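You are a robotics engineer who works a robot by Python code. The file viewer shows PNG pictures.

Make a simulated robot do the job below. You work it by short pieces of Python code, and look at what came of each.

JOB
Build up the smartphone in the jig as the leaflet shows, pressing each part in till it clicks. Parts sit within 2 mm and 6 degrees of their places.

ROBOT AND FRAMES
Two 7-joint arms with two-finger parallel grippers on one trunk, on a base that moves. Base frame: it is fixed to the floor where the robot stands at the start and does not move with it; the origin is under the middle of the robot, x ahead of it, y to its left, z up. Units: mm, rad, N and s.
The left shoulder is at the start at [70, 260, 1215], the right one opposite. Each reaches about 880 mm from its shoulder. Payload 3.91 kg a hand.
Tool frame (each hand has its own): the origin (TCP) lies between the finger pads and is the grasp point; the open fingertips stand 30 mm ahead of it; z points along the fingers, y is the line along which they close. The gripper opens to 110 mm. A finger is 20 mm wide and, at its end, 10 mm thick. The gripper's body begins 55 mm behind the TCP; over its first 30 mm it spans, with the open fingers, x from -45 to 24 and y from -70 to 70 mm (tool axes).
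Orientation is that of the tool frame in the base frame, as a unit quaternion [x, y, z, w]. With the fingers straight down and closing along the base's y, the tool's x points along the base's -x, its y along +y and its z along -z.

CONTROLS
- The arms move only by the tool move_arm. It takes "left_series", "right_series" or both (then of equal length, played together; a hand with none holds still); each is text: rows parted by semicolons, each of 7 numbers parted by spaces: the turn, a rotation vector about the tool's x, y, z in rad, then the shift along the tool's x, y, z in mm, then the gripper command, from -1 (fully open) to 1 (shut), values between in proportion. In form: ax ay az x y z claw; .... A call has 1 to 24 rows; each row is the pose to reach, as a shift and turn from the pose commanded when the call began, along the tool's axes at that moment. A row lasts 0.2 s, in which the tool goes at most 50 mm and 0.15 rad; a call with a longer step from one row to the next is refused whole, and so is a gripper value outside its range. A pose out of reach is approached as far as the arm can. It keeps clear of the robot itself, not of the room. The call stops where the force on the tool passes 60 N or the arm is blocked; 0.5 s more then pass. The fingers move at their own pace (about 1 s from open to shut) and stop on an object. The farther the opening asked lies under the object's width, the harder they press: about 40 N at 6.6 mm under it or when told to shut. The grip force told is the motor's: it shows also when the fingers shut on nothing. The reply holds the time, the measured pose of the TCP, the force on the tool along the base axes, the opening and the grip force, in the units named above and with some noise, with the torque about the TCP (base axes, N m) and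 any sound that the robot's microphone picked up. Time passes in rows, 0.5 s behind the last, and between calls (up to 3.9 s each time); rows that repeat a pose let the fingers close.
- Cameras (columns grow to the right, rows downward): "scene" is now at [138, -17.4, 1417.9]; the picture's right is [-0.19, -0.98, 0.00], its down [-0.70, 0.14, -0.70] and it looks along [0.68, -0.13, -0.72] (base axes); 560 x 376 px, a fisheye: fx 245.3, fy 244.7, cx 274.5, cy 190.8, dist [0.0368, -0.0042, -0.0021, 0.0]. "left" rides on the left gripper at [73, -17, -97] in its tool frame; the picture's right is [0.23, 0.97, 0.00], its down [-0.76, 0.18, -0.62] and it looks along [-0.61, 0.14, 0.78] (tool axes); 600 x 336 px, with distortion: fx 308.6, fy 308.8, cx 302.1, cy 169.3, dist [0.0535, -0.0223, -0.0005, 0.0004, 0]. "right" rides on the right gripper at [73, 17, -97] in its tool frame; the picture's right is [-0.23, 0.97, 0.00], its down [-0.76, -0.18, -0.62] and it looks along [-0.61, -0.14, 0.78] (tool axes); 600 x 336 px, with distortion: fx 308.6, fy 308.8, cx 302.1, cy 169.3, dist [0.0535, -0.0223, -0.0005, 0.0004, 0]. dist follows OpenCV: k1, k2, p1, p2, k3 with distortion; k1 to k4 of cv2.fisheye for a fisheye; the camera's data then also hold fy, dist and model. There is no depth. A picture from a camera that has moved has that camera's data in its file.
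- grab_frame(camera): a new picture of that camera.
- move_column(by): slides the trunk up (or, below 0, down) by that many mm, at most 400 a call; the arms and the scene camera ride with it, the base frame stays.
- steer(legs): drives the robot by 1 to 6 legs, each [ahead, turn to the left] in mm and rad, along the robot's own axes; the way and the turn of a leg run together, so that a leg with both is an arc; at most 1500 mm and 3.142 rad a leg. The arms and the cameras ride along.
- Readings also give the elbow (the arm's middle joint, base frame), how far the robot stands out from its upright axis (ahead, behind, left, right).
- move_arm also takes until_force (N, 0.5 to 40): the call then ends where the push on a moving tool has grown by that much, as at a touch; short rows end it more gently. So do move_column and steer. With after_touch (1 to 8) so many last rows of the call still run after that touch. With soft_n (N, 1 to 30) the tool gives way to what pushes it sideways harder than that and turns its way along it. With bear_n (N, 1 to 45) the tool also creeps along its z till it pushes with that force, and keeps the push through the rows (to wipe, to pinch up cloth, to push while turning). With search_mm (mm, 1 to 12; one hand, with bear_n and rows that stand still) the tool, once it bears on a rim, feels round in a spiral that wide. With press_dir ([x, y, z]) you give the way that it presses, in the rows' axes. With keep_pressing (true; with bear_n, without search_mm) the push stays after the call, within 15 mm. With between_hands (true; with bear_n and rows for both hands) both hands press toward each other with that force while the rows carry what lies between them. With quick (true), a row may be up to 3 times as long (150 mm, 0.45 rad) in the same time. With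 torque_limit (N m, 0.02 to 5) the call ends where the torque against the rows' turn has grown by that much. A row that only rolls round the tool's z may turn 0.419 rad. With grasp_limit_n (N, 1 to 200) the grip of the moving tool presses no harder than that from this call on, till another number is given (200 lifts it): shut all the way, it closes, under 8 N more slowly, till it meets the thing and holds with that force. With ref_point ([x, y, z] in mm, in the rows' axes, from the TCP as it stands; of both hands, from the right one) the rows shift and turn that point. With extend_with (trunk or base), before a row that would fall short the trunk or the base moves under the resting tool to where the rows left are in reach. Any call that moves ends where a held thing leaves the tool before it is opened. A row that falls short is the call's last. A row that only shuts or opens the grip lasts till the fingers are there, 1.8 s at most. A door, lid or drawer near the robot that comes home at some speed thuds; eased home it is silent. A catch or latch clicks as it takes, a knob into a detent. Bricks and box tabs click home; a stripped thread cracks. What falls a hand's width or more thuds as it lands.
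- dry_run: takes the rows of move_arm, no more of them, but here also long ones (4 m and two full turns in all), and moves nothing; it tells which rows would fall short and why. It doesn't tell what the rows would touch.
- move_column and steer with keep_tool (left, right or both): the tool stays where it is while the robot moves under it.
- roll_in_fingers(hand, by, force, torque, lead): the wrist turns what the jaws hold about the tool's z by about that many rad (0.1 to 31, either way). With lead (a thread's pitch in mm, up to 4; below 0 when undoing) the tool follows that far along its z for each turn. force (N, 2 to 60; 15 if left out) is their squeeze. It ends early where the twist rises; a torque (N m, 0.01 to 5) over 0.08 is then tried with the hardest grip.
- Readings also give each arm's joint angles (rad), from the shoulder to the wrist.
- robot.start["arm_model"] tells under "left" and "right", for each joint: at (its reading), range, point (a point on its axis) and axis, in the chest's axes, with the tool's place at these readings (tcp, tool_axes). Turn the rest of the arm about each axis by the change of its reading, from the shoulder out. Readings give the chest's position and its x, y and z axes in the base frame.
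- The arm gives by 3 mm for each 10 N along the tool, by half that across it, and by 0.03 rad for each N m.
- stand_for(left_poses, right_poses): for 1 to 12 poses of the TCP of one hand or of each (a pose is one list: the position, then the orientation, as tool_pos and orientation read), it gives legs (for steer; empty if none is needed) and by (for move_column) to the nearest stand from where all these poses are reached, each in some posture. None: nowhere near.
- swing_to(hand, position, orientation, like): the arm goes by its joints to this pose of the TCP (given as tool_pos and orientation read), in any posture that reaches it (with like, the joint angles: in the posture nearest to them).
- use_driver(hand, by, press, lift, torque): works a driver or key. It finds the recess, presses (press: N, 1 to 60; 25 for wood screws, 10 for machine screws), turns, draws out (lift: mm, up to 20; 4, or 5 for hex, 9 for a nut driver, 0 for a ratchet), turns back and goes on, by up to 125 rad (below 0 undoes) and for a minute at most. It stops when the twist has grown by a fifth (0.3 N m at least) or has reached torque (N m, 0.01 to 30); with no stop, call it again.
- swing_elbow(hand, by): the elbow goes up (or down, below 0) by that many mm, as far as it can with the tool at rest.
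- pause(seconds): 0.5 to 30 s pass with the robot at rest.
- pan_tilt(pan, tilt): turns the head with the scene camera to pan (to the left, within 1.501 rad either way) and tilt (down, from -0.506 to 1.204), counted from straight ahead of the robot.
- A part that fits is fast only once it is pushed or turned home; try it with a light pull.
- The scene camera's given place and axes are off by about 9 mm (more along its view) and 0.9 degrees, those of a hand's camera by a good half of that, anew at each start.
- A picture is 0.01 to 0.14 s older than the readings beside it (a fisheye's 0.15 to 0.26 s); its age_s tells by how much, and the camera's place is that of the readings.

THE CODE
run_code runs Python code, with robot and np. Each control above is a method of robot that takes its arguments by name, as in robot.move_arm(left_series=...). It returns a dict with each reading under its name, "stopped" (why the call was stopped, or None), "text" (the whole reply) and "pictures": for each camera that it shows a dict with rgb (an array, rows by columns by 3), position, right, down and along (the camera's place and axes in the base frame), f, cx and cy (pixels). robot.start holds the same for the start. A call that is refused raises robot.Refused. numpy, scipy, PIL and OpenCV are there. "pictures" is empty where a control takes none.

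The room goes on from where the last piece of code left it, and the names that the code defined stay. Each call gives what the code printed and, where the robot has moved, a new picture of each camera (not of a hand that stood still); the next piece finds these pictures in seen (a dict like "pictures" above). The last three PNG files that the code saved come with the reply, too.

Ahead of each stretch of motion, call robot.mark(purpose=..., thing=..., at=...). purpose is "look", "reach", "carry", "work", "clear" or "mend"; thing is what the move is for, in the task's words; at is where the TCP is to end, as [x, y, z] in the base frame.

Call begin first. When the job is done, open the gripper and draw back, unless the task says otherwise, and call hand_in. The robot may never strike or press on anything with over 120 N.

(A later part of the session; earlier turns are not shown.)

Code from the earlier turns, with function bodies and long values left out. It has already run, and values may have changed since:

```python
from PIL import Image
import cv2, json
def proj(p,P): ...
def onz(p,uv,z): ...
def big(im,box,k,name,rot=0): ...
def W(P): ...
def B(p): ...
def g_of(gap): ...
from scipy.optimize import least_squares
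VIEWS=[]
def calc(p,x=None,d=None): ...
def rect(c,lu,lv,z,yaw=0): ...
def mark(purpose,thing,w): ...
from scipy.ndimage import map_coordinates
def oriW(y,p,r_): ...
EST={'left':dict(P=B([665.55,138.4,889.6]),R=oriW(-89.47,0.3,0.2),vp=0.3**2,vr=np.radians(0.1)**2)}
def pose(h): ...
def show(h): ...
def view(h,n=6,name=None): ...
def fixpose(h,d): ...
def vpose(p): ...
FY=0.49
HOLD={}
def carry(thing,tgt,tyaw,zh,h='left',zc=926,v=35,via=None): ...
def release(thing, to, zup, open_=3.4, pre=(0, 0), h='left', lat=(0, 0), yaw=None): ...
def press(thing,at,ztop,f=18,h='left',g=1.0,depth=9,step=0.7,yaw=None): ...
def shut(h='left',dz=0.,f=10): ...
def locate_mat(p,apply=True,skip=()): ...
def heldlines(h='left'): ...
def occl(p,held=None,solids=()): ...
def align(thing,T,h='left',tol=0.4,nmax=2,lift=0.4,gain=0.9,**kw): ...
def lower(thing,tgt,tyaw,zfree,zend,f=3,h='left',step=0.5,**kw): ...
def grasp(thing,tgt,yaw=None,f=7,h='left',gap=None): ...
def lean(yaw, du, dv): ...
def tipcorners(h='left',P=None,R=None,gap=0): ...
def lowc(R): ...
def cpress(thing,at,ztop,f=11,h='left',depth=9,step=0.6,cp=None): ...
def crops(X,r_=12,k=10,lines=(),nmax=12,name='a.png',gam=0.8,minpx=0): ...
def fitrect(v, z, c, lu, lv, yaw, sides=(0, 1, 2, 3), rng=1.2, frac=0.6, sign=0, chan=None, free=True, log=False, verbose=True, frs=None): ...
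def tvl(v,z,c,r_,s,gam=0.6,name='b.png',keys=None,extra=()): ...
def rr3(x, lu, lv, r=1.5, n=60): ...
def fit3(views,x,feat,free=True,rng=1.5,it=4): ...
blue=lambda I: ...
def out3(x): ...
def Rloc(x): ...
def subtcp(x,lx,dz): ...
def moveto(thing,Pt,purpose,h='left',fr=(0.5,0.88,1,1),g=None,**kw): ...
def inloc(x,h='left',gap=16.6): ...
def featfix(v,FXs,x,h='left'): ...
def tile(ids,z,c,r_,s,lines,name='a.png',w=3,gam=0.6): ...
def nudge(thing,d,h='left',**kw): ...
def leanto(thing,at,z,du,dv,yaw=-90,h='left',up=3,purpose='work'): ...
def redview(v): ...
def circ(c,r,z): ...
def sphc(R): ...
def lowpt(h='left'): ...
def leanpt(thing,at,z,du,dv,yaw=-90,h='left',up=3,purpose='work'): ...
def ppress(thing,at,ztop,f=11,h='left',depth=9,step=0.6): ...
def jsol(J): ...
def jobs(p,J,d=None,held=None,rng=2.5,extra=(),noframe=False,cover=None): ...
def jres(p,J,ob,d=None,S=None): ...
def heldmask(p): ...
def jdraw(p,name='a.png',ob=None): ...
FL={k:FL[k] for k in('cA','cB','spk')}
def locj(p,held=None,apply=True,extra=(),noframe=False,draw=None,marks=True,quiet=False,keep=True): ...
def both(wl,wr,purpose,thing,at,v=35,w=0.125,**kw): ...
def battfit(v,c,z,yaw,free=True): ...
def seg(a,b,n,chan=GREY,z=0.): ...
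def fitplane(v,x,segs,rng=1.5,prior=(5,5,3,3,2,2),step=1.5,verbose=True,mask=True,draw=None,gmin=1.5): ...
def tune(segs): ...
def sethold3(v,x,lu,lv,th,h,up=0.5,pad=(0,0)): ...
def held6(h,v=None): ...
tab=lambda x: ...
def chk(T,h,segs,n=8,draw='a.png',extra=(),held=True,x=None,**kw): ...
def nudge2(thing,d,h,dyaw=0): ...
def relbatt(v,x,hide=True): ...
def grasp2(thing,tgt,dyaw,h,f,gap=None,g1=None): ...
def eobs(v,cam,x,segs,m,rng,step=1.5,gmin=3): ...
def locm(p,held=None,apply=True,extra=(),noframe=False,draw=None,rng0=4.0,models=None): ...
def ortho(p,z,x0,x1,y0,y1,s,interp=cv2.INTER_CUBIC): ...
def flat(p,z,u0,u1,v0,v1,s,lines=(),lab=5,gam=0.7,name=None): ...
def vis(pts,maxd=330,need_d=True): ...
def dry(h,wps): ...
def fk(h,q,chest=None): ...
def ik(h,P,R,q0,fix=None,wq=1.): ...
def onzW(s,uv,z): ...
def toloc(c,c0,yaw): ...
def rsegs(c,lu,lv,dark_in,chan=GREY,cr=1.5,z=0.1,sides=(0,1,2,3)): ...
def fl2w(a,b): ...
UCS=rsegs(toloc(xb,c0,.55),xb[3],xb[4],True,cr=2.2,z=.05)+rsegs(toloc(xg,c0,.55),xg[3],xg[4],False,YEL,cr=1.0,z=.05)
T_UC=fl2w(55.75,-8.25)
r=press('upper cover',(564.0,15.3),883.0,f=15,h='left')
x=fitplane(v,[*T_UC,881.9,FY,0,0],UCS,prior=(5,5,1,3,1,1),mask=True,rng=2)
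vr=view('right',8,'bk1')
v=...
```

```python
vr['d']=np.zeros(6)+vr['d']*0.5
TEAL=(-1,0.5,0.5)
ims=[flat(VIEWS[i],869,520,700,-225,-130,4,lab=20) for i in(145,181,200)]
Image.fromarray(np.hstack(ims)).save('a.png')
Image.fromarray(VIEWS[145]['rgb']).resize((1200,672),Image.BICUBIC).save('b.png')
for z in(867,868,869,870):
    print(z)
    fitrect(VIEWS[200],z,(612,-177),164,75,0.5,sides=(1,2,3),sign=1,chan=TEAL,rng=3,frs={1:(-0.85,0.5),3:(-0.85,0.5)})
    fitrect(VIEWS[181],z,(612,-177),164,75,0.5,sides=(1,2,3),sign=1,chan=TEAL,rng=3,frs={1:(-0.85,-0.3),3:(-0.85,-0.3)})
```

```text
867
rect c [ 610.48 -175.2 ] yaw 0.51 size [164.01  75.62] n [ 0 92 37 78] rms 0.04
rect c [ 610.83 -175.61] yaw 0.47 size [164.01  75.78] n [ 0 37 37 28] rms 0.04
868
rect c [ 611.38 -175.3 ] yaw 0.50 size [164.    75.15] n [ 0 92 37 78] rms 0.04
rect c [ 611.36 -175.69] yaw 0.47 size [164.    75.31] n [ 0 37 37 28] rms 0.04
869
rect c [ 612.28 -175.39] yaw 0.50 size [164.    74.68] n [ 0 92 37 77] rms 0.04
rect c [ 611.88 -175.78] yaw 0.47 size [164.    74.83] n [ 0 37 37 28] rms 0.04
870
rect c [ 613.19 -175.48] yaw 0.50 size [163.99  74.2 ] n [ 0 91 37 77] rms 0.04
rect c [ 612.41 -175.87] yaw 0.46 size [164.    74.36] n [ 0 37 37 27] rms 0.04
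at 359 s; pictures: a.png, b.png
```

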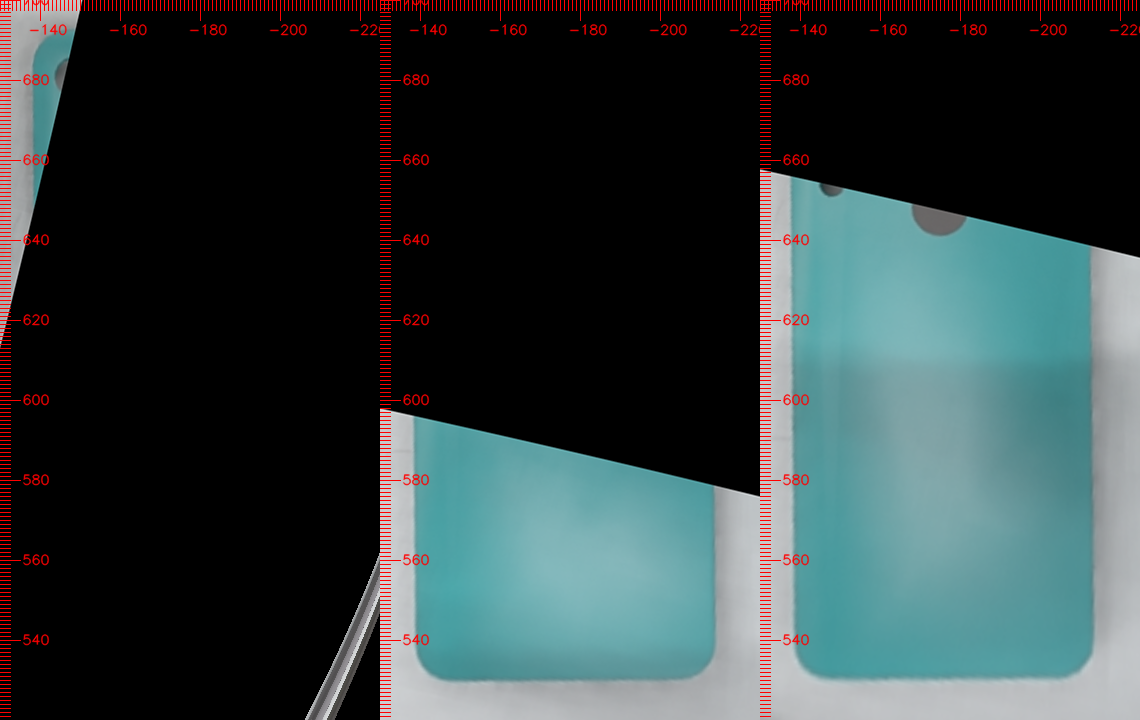

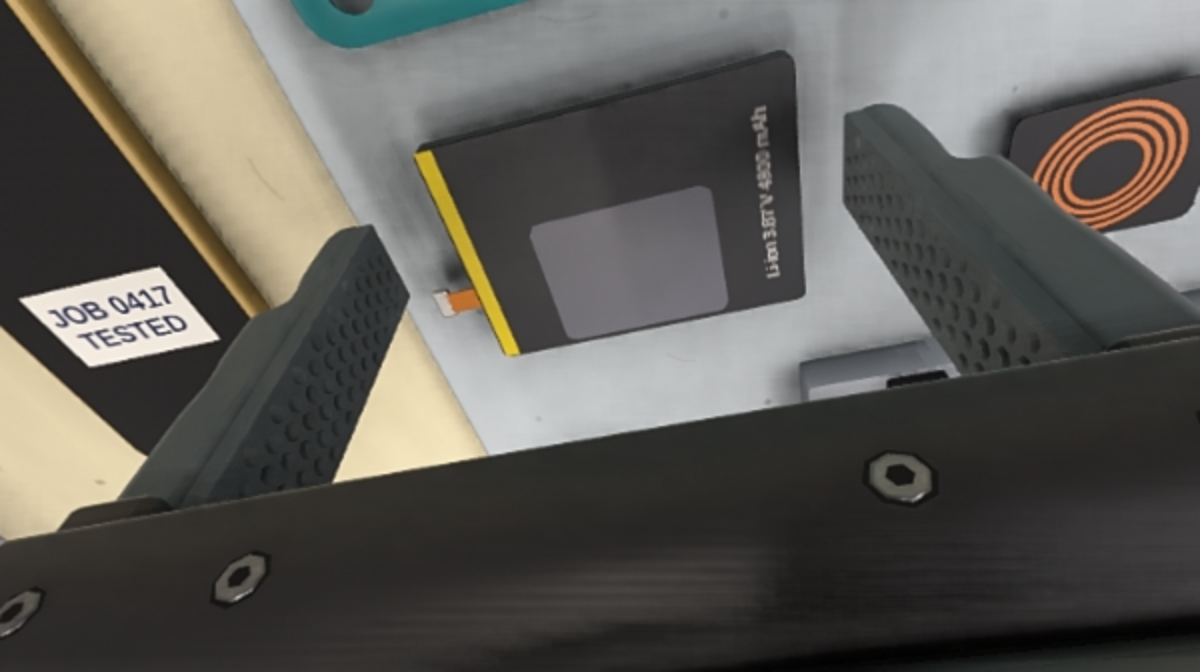

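```python
P,R=vpose(vr); EST['right']['P']=P; EST['right']['R']=R
pl=W(pose('left')[0])
wl=[(B([pl[0],pl[1],922]),None,None),(B([pl[0]-4,pl[1]+14,933]),None,None),(B([522,165,944]),oriW(-90,-25,0),g_of(26))]
wr=[(B([611.7,-175.5,905]),oriW(180.5,0,0),g_of(86)),(B([611.7,-175.5,897.5]),None,None),(B([611.7,-175.5,895.7]),None,None)]
r=both(wl,wr,'reach','back cover',B([611.7,-175.5,895.7]),grasp_limit_n=12)
vr2=view('right',8,'bk2'); vl=view('left',8,'obs')
Image.fromarray(vr2['rgb']).resize((1200,672),Image.BICUBIC).save('a.png')
Image.fromarray(vl['rgb']).resize((1200,672),Image.BICUBIC).save('b.png')
```

```text
left W [522.93 164.87 942.84] ypr [-90.15 -24.92   0.19] inn [ 1.19 -0.16 -1.49] F [0.0, -0.7, -0.9] gap 25.8 gf 0.1 t 363.1 
right W [ 611.78 -175.76  895.91] ypr [-179.65    0.08   -0.08] inn [ 0.14 -0.45  0.36] F [-0.5, -0.1, 0.5] gap 88.3 gf 0.1 t 363.1 
heard None
at 363 s; pictures: scene, right, left, a.png, b.png
```

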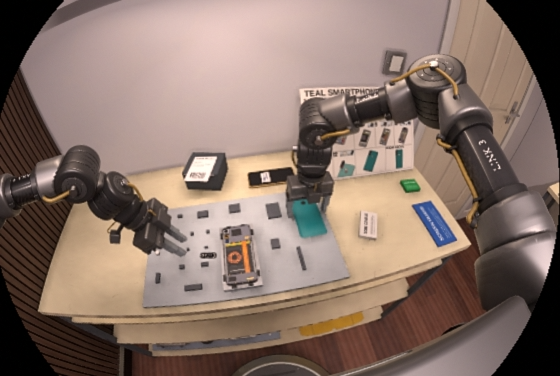

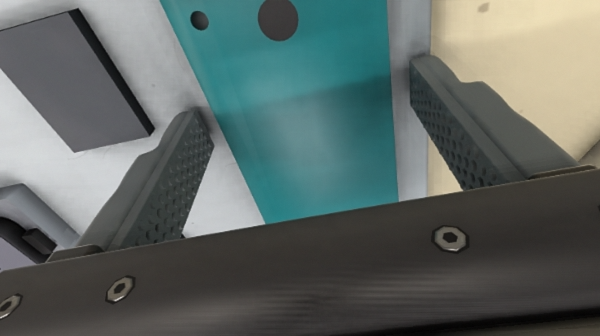

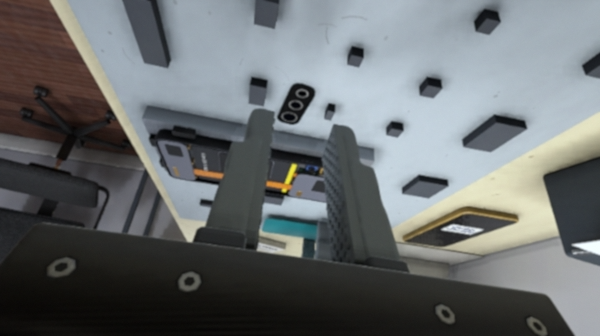

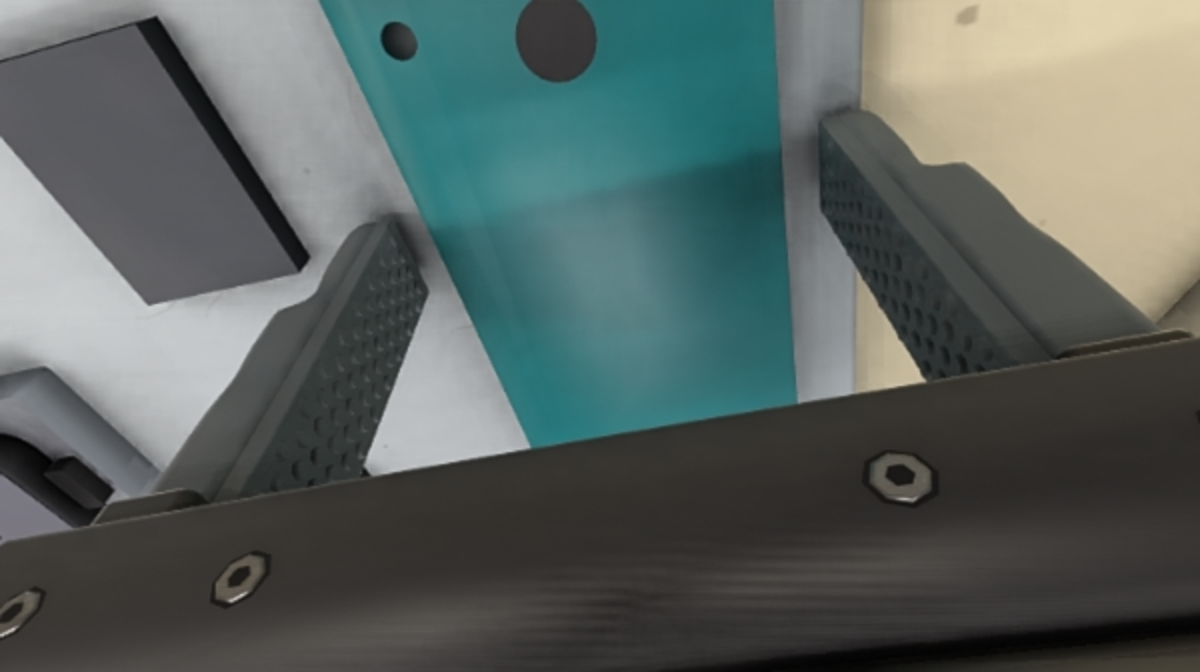

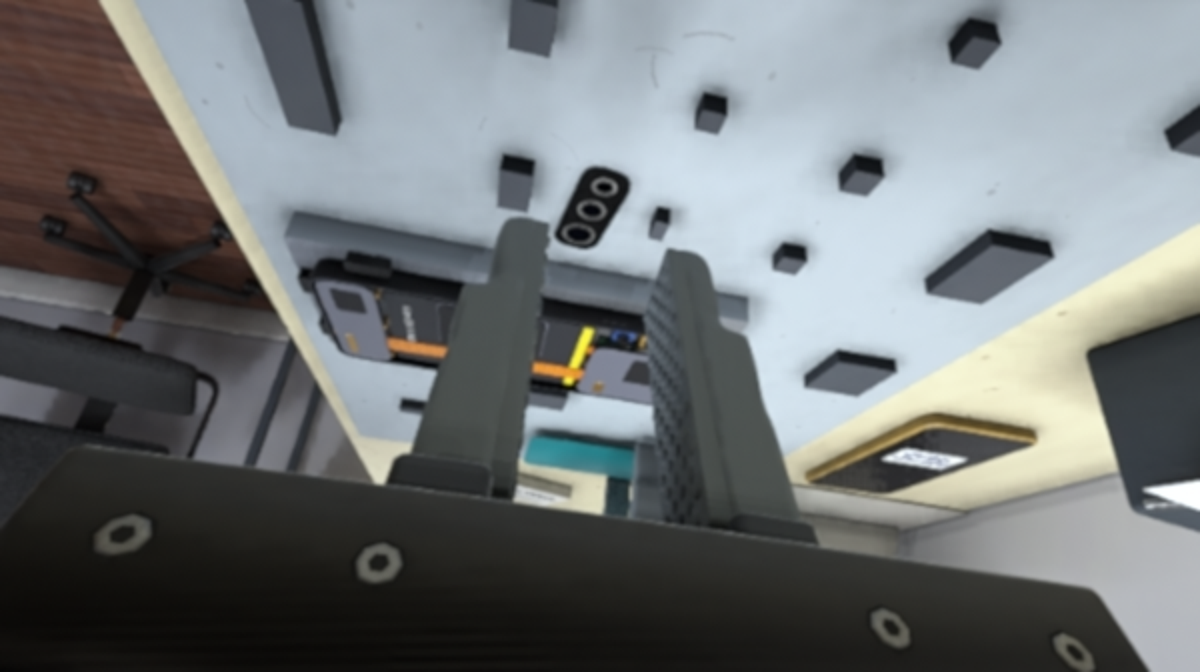

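```python
vr2=view('right',8,'bk2')
for z in(867,868,869,870):
    a=fitrect(VIEWS[200],z,(612,-175.5),164,75,0.5,sides=(1,2,3),sign=1,chan=TEAL,rng=3,frs={1:(-0.85,0.5),3:(-0.85,0.3)},verbose=False)
    b=fitrect(vr2,z,(612,-175.5),164,75,0.5,sides=(1,3),sign=1,chan=TEAL,rng=3,frs={1:(-0.4,0.5),3:(-0.4,0.35)},verbose=False)
    print(z,a,b)
def fitcirc(v,c,z,r0,chan,sign,rng=1.5,n=36,verbose=True):
    # sign +1: value higher outside
    cam=calc(v); I=cv2.GaussianBlur((v['f32']@np.array(chan,np.float32)).astype(np.float32),(0,0),0.5); x=np.array([c[0],c[1],r0],float)
    for it in range(3):
        Q=[]
        for t in np.linspace(0,2*np.pi,n,endpoint=False):
            e=np.array([np.cos(t),np.sin(t)]); os_=np.arange(-rng,rng+.01,.05); P=np.c_[x[:2]+(x[2]+os_)[:,None]*e,np.full(len(os_),z)]; uv=proj(cam,P)
            if uv.min()<1 or uv[:,0].max()>598 or uv[:,1].max()>334: continue
            g=sign*np.gradient(map_coordinates(I,[uv[:,1],uv[:,0]],order=3,prefilter=False)); j=g.argmax()
            if j<2 or j>len(g)-3: continue
            w=np.clip(g-.6*g[j],0,None)*(abs(os_-os_[j])<.7); Q.append(x[:2]+e*(x[2]+(w*os_).sum()/w.sum()))
        Q=np.array(Q); s=least_squares(lambda y:np.r_[(np.linalg.norm(Q-y[:2],axis=1)-y[2])/.1,(y[2]-r0)/(0.3 if len(Q)>n*.6 else .01)],x,loss='soft_l1'); x=s.x; rng=max(.8,rng*.7)
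    if verbose: print('circle',x,'n',len(Q),'rms %.2f'%(s.fun[:-1].std()*.1))
    return x
for z in(868.5,869.5):
    s2=fitcirc(vr2,(648.3,-175),z,7,TEAL,1,rng=2); fitcirc(VIEWS[200],(648.3,-175),z,s2[2],TEAL,1,rng=2)
    s3=fitcirc(vr2,(654,-147.8),z,3,TEAL,1,rng=2)
flat(vr2,869,560,670,-225,-125,8,lab=10,name='a.png');
```

```text
867 [ 610.48 -175.2     0.5   164.01   75.62] [ 612.   -175.37    0.52  164.     76.25]
868 [ 611.38 -175.3     0.5   164.     75.15] [ 612.   -175.48    0.51  164.     75.62]
869 [ 612.28 -175.39    0.5   164.     74.68] [ 612.   -175.6     0.51  164.     74.99]
870 [ 613.19 -175.48    0.5   163.99   74.2 ] [ 612.   -175.71    0.51  164.     74.37]
circle [ 648.04 -175.17    7.19] n 27 rms 0.02
circle [ 648.12 -175.03    7.19] n 16 rms 0.02
circle [ 653.88 -147.97    3.08] n 36 rms 0.02
circle [ 648.26 -175.29    7.13] n 27 rms 0.02
circle [ 648.26 -175.12    7.13] n 16 rms 0.02
circle [ 654.04 -148.31    3.05] n 36 rms 0.02
at 363 s; pictures: a.png
```

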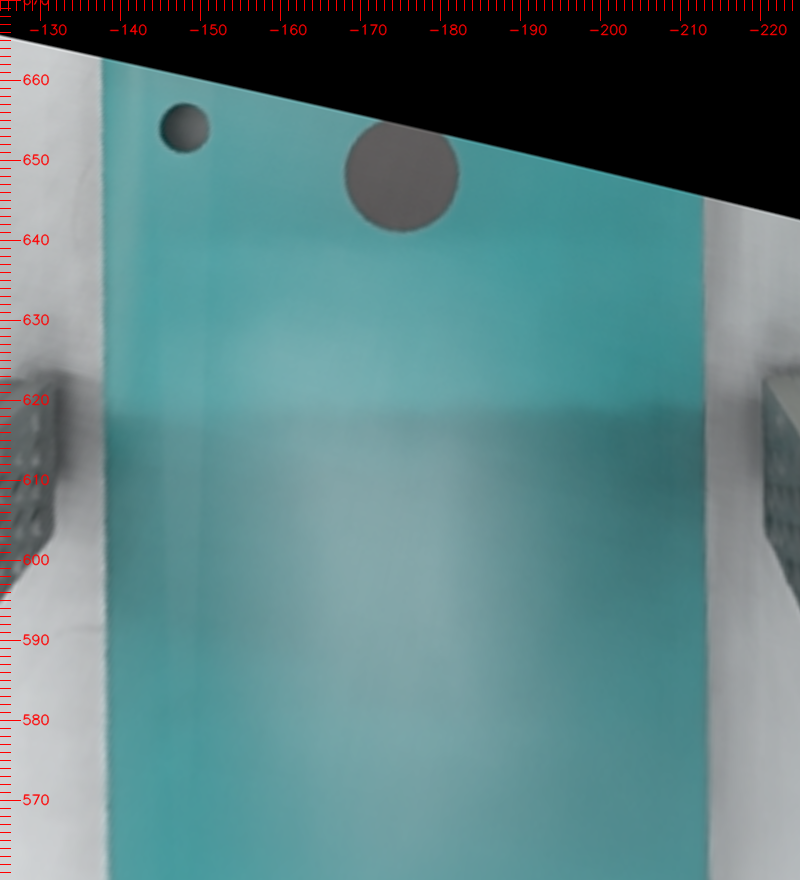

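```python
mark('reach','back cover',W(pose('right')[0]))
r=shut('right',0.,12)
vr3=view('right',8,'bk3')
def circsegs(c,r_,chan,dark_in,n=16,z=0.):
    L=[]
    for t in np.linspace(0,2*np.pi,n,endpoint=False):
        e=np.array([np.cos(t),np.sin(t)]); tt=np.array([-e[1],e[0]]); m=np.array(c)+e*r_
        L.append(seg(m-tt*.15,m+tt*.15,-e if dark_in else e,chan,z))
    return L
c0=np.array([611.95,-175.6]); 
s2=fitcirc(vr2,(648.3,-175),869.5,7,TEAL,1); s3=fitcirc(vr2,(654,-147.8),869.5,3,TEAL,1)
print(toloc(s2,c0,.5),toloc(s3,c0,.5))
BKS=[seg((-75,37.5),(75,37.5),(0,1),TEAL,-.5),seg((-75,-37.5),(75,-37.5),(0,-1),TEAL,-.5)]+circsegs(toloc(s2,c0,.5),s2[2],TEAL,True)+circsegs(toloc(s3,c0,.5),s3[2],TEAL,True,n=10)
x=fitplane(vr2,[*c0,869.5,.5,0,0],BKS,prior=(5,5,3,3,2,2),step=3)
x=fitplane(vr3,x,BKS,prior=(5,5,3,3,2,2),step=3,draw='a.png'); print(x[:3]-W(vpose(vr3)[0])+[0,0,30])
```

```text
right W [ 611.87 -175.65  896.18] ypr [-179.7     0.07   -0.09] inn [0.21 0.26 0.64] F [-0.6, 0.0, -0.3] gap 74.3 gf 11.0 t 364.8 
circle [ 648.26 -175.29    7.13] n 27 rms 0.02
circle [ 654.04 -148.31    3.05] n 36 rms 0.02
[36.31 -0.  ] [42.33 26.92]
plane [ 611.95 -175.6   869.48    0.5     0.02    0.02] n 112 rms 0.03
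plane [ 612.1  -175.76  869.52    0.4    -0.09    0.48] n 90 rms 0.03
[ 0.23 -0.11  3.34]
at 365 s; pictures: scene, right, a.png
```

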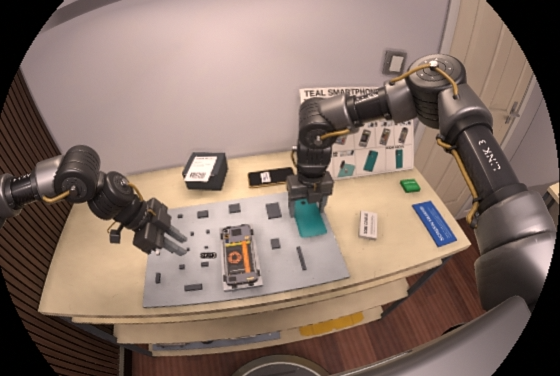

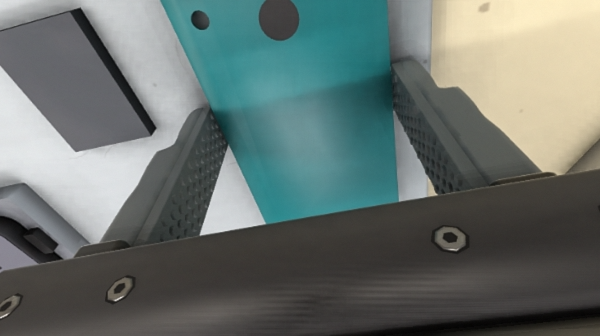

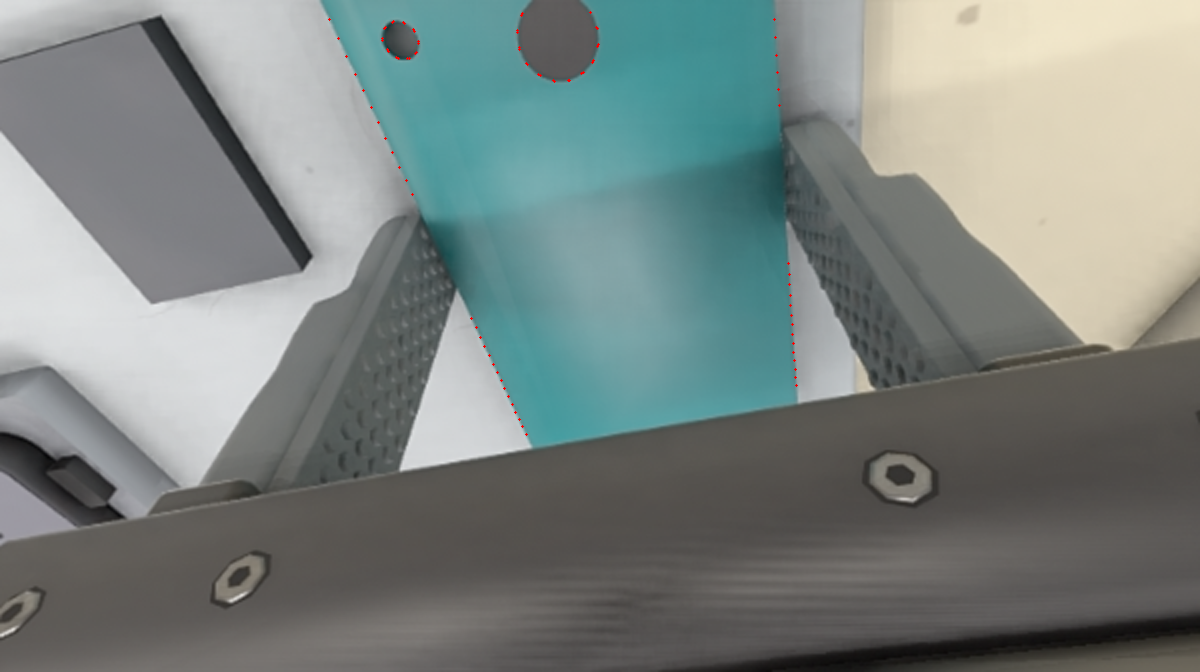

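```python
sethold3(vr3,x,164,75,1.5,'right'); T_BK=np.array([508.39,23.46])
r=carry('back cover',T_BK+[-0.1,0],FY,917,'right',zc=930)
v=view('right',8); vl=view('left',8)
locj(v,HOLD['right']['box'],draw='a.png',marks=False,apply=False); show('right')
x=fitplane(v,held6('right',v),BKS,prior=(5,5,1,3,2,2),step=3); print('err',x[:2]-T_BK,x[3]-FY,held6('right',v))
Image.fromarray(vl['rgb']).resize((1200,672),Image.BICUBIC).save('b.png')
```

```text
in hand [ 0.19  0.15 26.66] rel yaw 180.10
right W [507.95  22.85 917.56] ypr [-179.72   -0.01   -0.1 ] inn [-0.21 -1.09  0.8 ] F [-0.5, -0.4, 0.1] gap 74.3 gf 10.2 t 367.1 
few edges 0
right W [507.95  22.85 917.56] ypr [-179.72   -0.01   -0.1 ] inn [-0.21 -1.09  0.8 ] F [-0.5, -0.4, 0.1] gap 74.3 gf 10.2 t 367.1 
plane [508.12  22.75 890.91   0.42   0.21   0.48] n 91 rms 0.06
err [-0.27 -0.71] -0.06530737713761636 [508.14  22.75 890.89   0.38  -0.01   0.48]
at 367 s; pictures: scene, right, b.png
```

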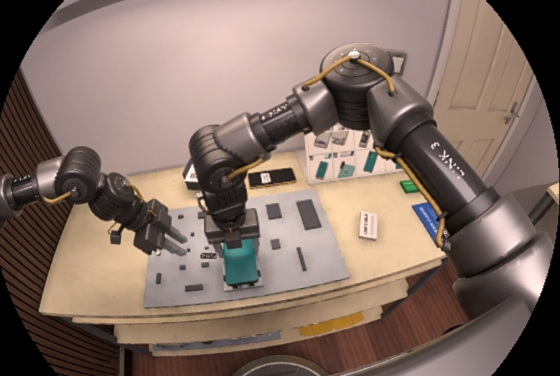

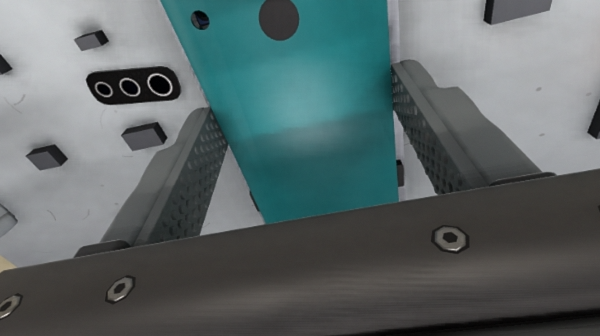

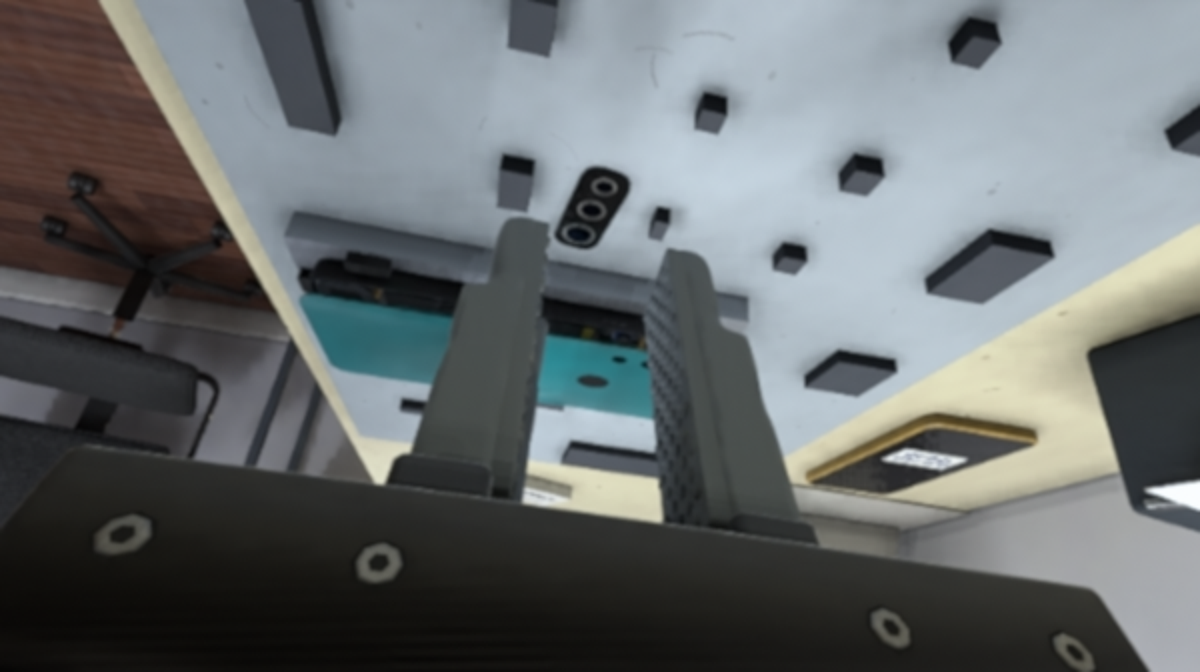

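```python
def patch(vv,c,r_,s=0.25):
    cam=calc(vv); I=vv.get('_lg2')
    if I is None: I=vv['_lg2']=cv2.GaussianBlur(np.log(vv['f32'].mean(2).astype(np.float32)+25),(0,0),0.6)
    a,b=np.meshgrid(np.arange(-r_[0],r_[0]+.01,s),np.arange(-r_[1],r_[1]+.01,s),indexing='ij'); uv=proj(cam,np.c_[c[0]+a.ravel(),c[1]+b.ravel(),np.full(a.size,c[2])])
    return map_coordinates(I,[uv[:,1],uv[:,0]],order=1).reshape(a.shape).astype(np.float32),uv
def track(ref,cur,c,r_,mr,mc,srch=2.5,s=0.25):
    A,ua=patch(ref,c,r_,s); Bm,ub=patch(cur,c,(r_[0]+srch,r_[1]+srch),s); _,uc=patch(cur,c,r_,s)
    for u,m in((ua,mr),(uc,mc)):
        if u.min()<1 or u[:,0].max()>598 or u[:,1].max()>334 or m[u[:,1].astype(int),u[:,0].astype(int)].any(): return None
    C=cv2.matchTemplate(Bm,A,cv2.TM_CCOEFF_NORMED); i,j=np.unravel_index(C.argmax(),C.shape)
    if min(i,j)<1 or i>C.shape[0]-2 or j>C.shape[1]-2: return None
    pk=lambda a,b,c_:0.5*(a-c_)/(a-2*b+c_)
    o=(np.array([i+pk(*C[i-1:i+2,j]),j+pk(*C[i,j-1:j+2])])-(np.array(C.shape)-1)/2)*s
    return o,C.max(),proj(calc(cur),[[c[0]+o[0],c[1]+o[1],c[2]]])[0]
def locref(cur,refs,marks,held=None,thr=0.85,verbose=True):
    cur['d']=np.zeros(6); mc=occl(cur,held); ob=[]
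    for ri in refs:
        ref=VIEWS[ri] if isinstance(ri,int) else ri; mr=occl(ref)
        for k,(c,r_) in marks.items():
            t=track(ref,cur,c,r_,mr,mc)
            if t is not None and t[1]>thr: ob.append((k,c,t[2],t[0],t[1]))
    X=np.array([o[1] for o in ob]); U=np.array([o[2] for o in ob]); w=0.25*np.sqrt(len(refs))
    s=least_squares(lambda d:np.r_[((proj(calc(cur,None,d),X)-U)/w).ravel(),d[:3]/1.2,d[3:]/np.radians([.1,.1,.2])],np.zeros(6),x_scale=[1,1,1,.005,.005,.005],loss='soft_l1'); d=s.x
    sd=np.sqrt(np.diag(np.linalg.inv(s.jac.T@s.jac))); cur['d']=d
    if verbose: print('ref fix n',len(ob),sorted(set(o[0] for o in ob)),'rms %.2f'%(proj(calc(cur),X)-U).std(),'d',d[:3],np.degrees(d[3:]),'sd',sd[:3])
    return d
cam=calc(v)
def at(uv,z): return onz(cam,[uv],z)[0]
MK={'bz1':((522.3,91.8,862.5),(6,6)),'bz2':((524.3,106.7,862.5),(5,5)),'bz3':((526.2,119.6,862.5),(4.5,4.5)),
 'st_bz':(at((146,138),867.5),(7,12)),'st_ear':(at((90,42),867),(5,9)),'st_spk':(at((46,160),867),(9,12)),'st_coil':(at((490,22),867.5),(4,4)),'st_coil2':(at((549,10),867.5),(3,3)),
 'd1':(at((539,89),860.5),(3,3)),'d2':(at((534,137),860.5),(3,3)),'d3':(at((438,141),860.5),(3,3)),'d4':(at((15,100),860.5),(8,8)),'blk':(at((402,162),877.7),(2.5,2.5)),'blk2':(at((402,184),877.7),(2.5,2.5))}
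print({k:np.round(c,1) for k,(c,r_) in MK.items()})
for refs in([163],[167],[173],[174],[163,167,173,174]):
    locref(v,refs,MK,HOLD['right']['box']); print(refs,held6('right',v))
# left camera: fix on the jig, then the held cover
ex=[np.array([B(W(vpose(v)[0]))*0+[508.4+a,23+b,z] for a in(-83,83) for b in(-38,38) for z in(888.5,891.5)]),np.array([[508+a,23+b,z] for a in(-12,12) for b in(-56,56) for z in(886,960)])]
locj(vl,None,apply=False,extra=ex,draw='a.png',marks=False)
BKN=BKS+[seg((-82,-28),(-82,28),(-1,0),TEAL,-.5)]
xl=fitplane(vl,held6('right',v),BKN,prior=(5,5,.3,3,.3,.3),step=3,draw='b.png')
```

```text
{'bz1': array([522.3,  91.8, 862.5]), 'bz2': array([524.3, 106.7, 862.5]), 'bz3': array([526.2, 119.6, 862.5]), 'st_bz': array([498.5, 111.4, 867.5]), 'st_ear': array([548.4, 108.4, 867. ]), 'st_spk': array([497.5, 173.1, 867. ]), 'st_coil': array([517. , -61. , 867.5]), 'st_coil2': array([516.1, -83.8, 867.5]), 'd1': array([475. , -93.1, 860.5]), 'd2': array([444.3, -97.3, 860.5]), 'd3': array([454.3, -45.3, 860.5]), 'd4': array([530.6, 167.8, 860.5]), 'blk': array([458.1, -20.9, 877.7]), 'blk2': array([441.9, -20.4, 877.7])}
ref fix n 6 ['bz1', 'bz2', 'bz3', 'd1', 'st_coil', 'st_ear'] rms 0.37 d [ 0.09  0.   -1.62] [ 0.13 -0.    0.13] sd [0.13 0.28 0.19]
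[163] [508.24  22.81 889.27   0.51  -0.01   0.62]
ref fix n 5 ['bz1', 'bz2', 'bz3', 'd1', 'st_ear'] rms 0.31 d [-0.14  0.24 -1.31] [-0.01  0.    0.21] sd [0.12 0.21 0.13]
[167] [508.    22.98 889.58   0.59  -0.01   0.47]
ref fix n 5 ['bz1', 'bz2', 'bz3', 'd1', 'st_ear'] rms 0.41 d [-0.27 -0.09 -1.  ] [-0.03  0.01  0.24] sd [0.12 0.23 0.13]
[173] [507.87  22.64 889.89   0.62  -0.     0.45]
ref fix n 4 ['bz1', 'bz2', 'bz3', 'd1'] rms 0.04 d [-0.38  0.02 -1.51] [-0.    0.    0.08] sd [0.11 0.21 0.13]
[174] [507.76  22.77 889.38   0.45  -0.01   0.48]
ref fix n 20 ['bz1', 'bz2', 'bz3', 'd1', 'st_coil', 'st_ear'] rms 0.61 d [-0.17  0.13 -1.45] [0.   0.01 0.19] sd [0.13 0.19 0.14]
[163, 167, 173, 174] [507.96  22.88 889.44   0.57   0.     0.49]
jig fix n 25 marks 0 rms 0.24 d [ 0.39 -0.52  0.77] [-0.   -0.08 -0.18] sd [0.65 1.1  0.67]
plane [507.07  22.55 889.85  -0.21   0.2    0.2 ] n 116 rms 0.28
at 367 s; pictures: a.png, b.png
```

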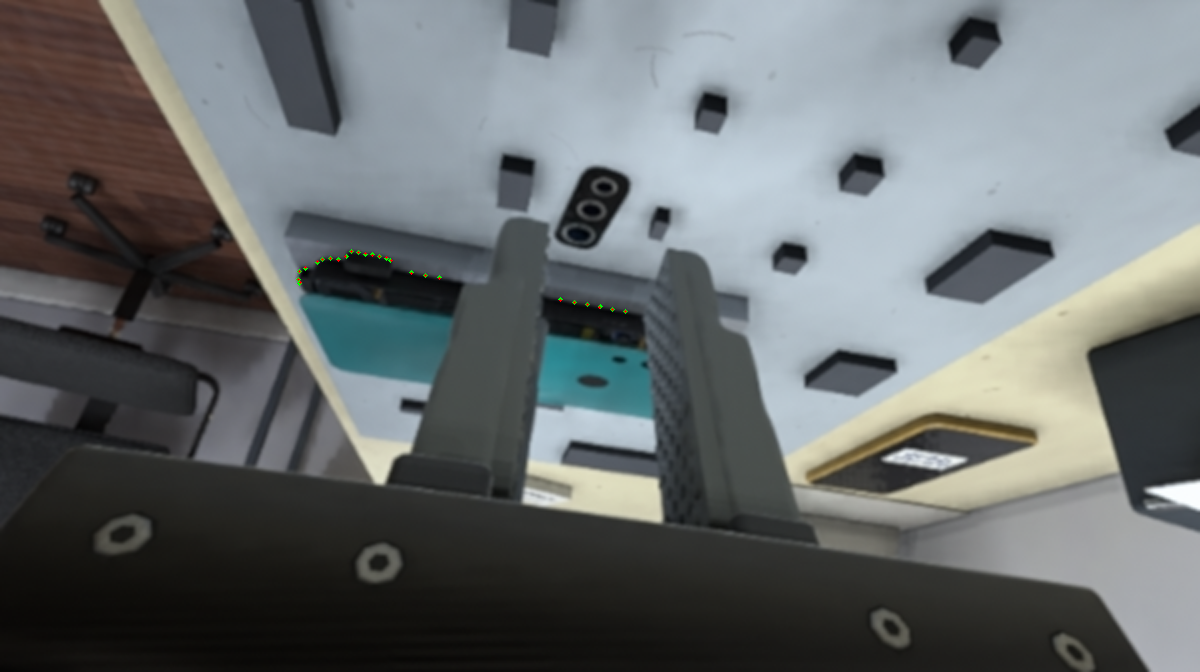

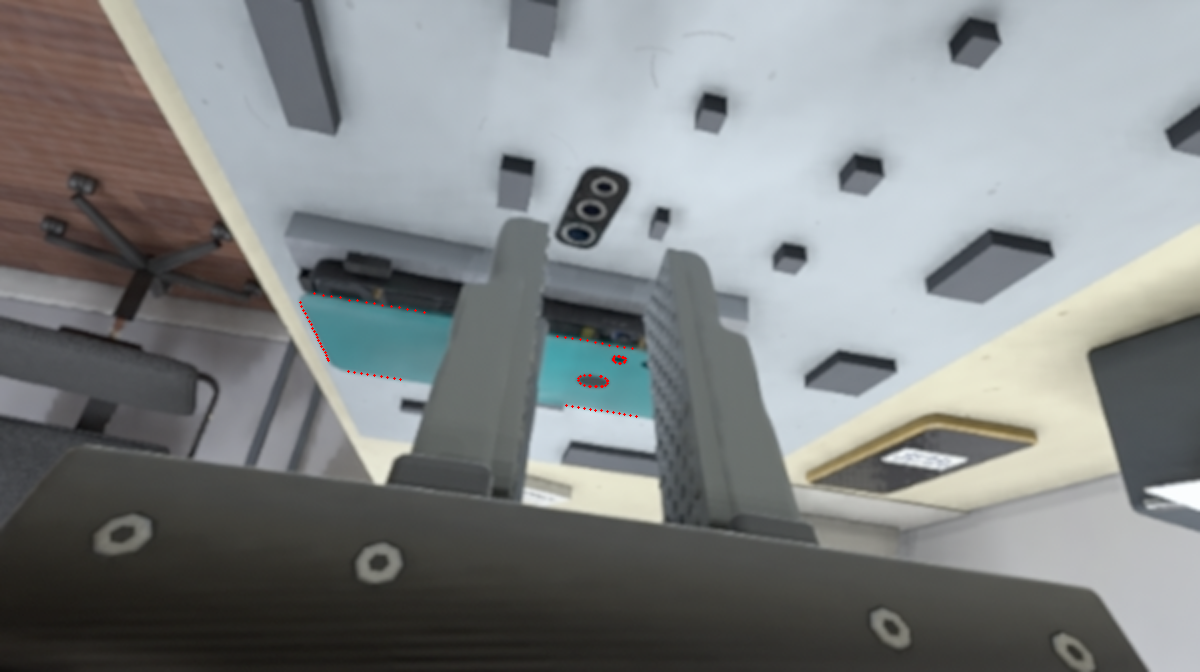

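```python
MK.pop('st_ear'); locref(v,[163,167,173,174],MK,HOLD['right']['box']); fixpose('right',v['d']); print(held6('right'))
r=lower('back cover',T_BK+[0.15,0.2],FY,883.0,877.5,f=3,h='right')
v=view('right',8); vl=view('left',8)
locref(v,[163,167,173,174],MK,HOLD['right']['box']); fixpose('right',v['d']); show('right')
x=fitplane(v,held6('right',v),BKS,prior=(5,5,1,3,2,2),step=3); print('err',x[:2]-T_BK,x[3]-FY,held6('right',v))
Image.fromarray(v['rgb']).resize((1200,672),Image.BICUBIC).save('a.png')
big(np.clip((vl['f32']/255)**0.6*255,0,255).astype(np.uint8),(130,100,350,220),5,'b.png')
big(np.clip((v['f32']/255)**0.5*255,0,255).astype(np.uint8),(150,0,250,60),10,'c.png')
```

```text
ref fix n 17 ['bz1', 'bz2', 'bz3', 'd1', 'st_coil'] rms 0.55 d [-0.14  0.12 -1.4 ] [0.01 0.01 0.18] sd [0.13 0.19 0.14]
[508.    22.88 889.49   0.56  -0.     0.5 ]
right W [508.48  23.84 911.74] ypr [-179.6    -0.01   -0.11] inn [0.66 0.43 0.35] F [-0.8, 0.0, -0.2] gap 74.3 gf 10.4 t 369.1 STOP stopped in row 8 (right hand): the force on the tool changed
ref fix n 18 ['bz1', 'bz2', 'bz3', 'd1', 'st_coil', 'st_coil2'] rms 0.58 d [-0.13  0.07 -0.4 ] [0.01 0.02 0.07] sd [0.11 0.2  0.14]
right W [508.34  23.91 911.34] ypr [-179.53   -0.03   -0.12] inn [0.66 0.43 0.35] F [-0.8, 0.0, -0.2] gap 74.3 gf 10.4 t 369.1 STOP stopped in row 8 (right hand): the force on the tool changed
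plane [508.52  23.8  884.74   0.61   0.32   0.54] n 90 rms 0.05
err [0.13 0.34] 0.12372775741145703 [508.52  23.82 884.68   0.57   0.02   0.5 ]
at 369 s; pictures: scene, right, a.png, b.png, c.png
```

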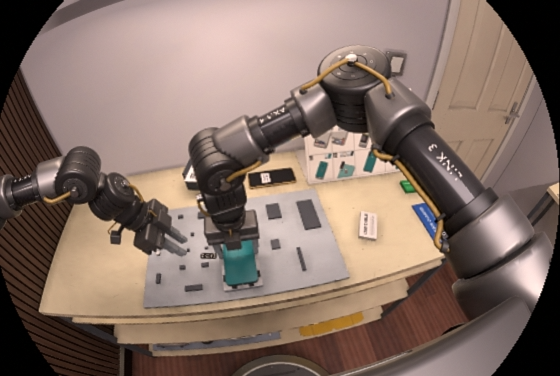

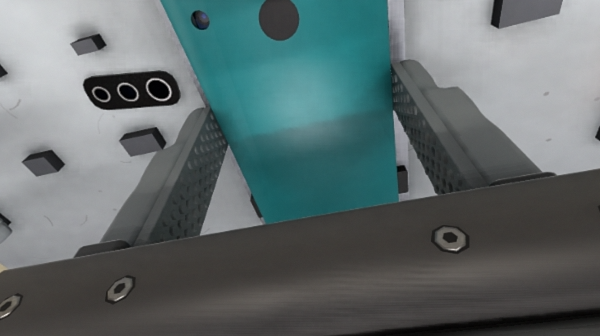

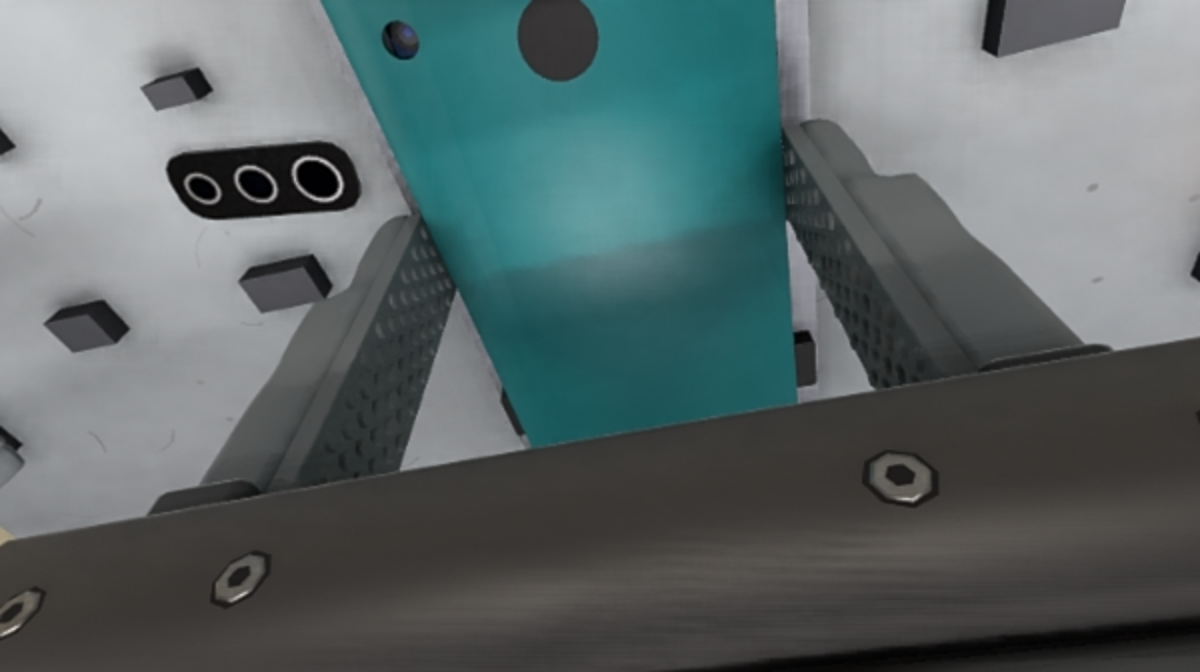

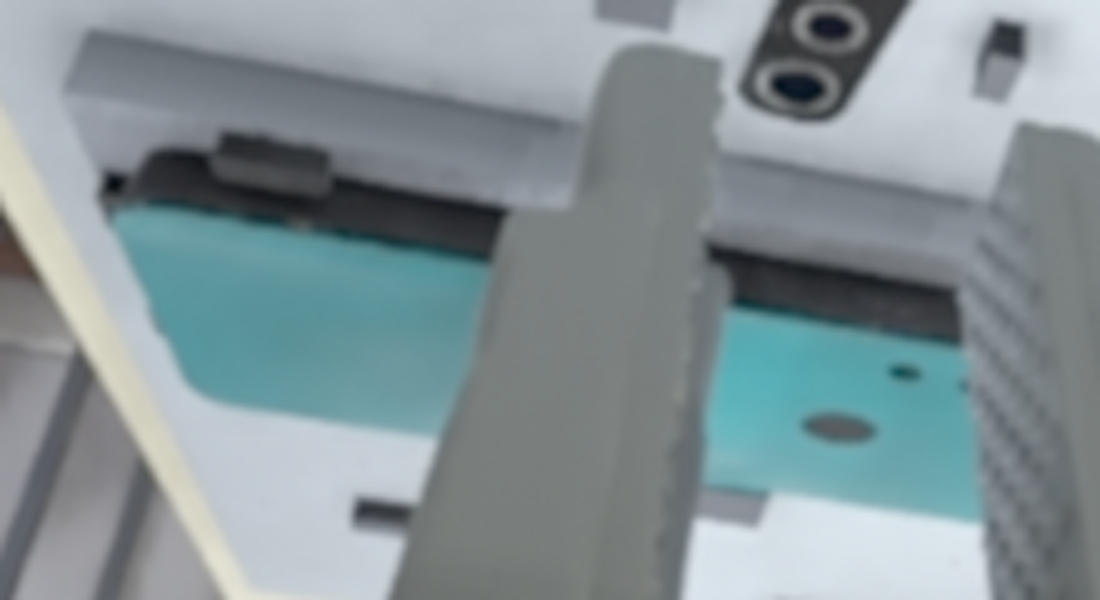

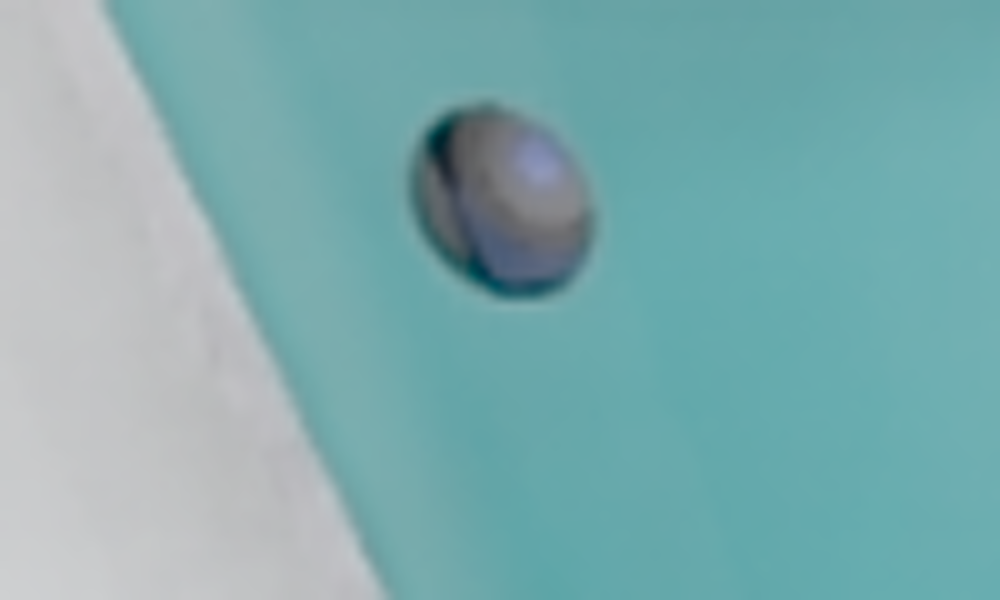

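```python
cam=calc(v); pl_=onz(cam,[(150+53.7-.5,16.3-.5)],880.2)[0]; print(pl_,pl_[:2]-[550.39,50.81])
x=held6('right',v); print('hole',Rloc(x)@[42.33,26.92,0]+x[:3])
```

```text
[550.79  51.01 880.2 ] [0.4 0.2]
hole [550.58  51.16 884.9 ]
at 369 s; pictures: none, as the robot has not moved
```

```python
r=release('back cover',T_BK,889.0,open_=3.6,h='right')
v=view('right',8); vl=view('left',8)
bx=np.array([[508.4+a,23.5+b,z] for a in(-83,83) for b in(-38,38) for z in(882,885)])
locref(v,[163,167,173,174],MK,None); fixpose('right',v['d']); show('right')
x=fitplane(v,[*T_BK,884,FY,0,0],BKS,prior=(5,5,2,3,2,2),step=3,rng=2); print('err',x[:2]-T_BK,x[3]-FY)
big(np.clip((vl['f32']/255)**0.6*255,0,255).astype(np.uint8),(130,100,350,220),5,'b.png')
big(np.clip((v['f32']/255)**0.5*255,0,255).astype(np.uint8),(150,0,250,60),10,'c.png')
```

```text
right W [508.3   23.58 918.86] ypr [-179.58   -0.02   -0.12] inn [-0.47  0.61 -0.69] F [0.3, -1.7, 0.3] gap 78.4 gf 0.0 t 370.5 
ref fix n 17 ['bz1', 'bz2', 'bz3', 'd1', 'st_coil'] rms 0.53 d [-0.89 -0.02 -0.31] [-0.    0.02  0.04] sd [0.13 0.19 0.14]
right W [507.41  23.56 918.55] ypr [-179.54   -0.04   -0.12] inn [-0.47  0.61 -0.69] F [0.3, -1.7, 0.3] gap 78.4 gf 0.0 t 370.5 
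plane [508.69  23.62 884.31   0.49   0.28   0.13] n 106 rms 0.07
err [0.3  0.16] 0.002998217280682003
at 371 s; pictures: scene, right, b.png, c.png
```

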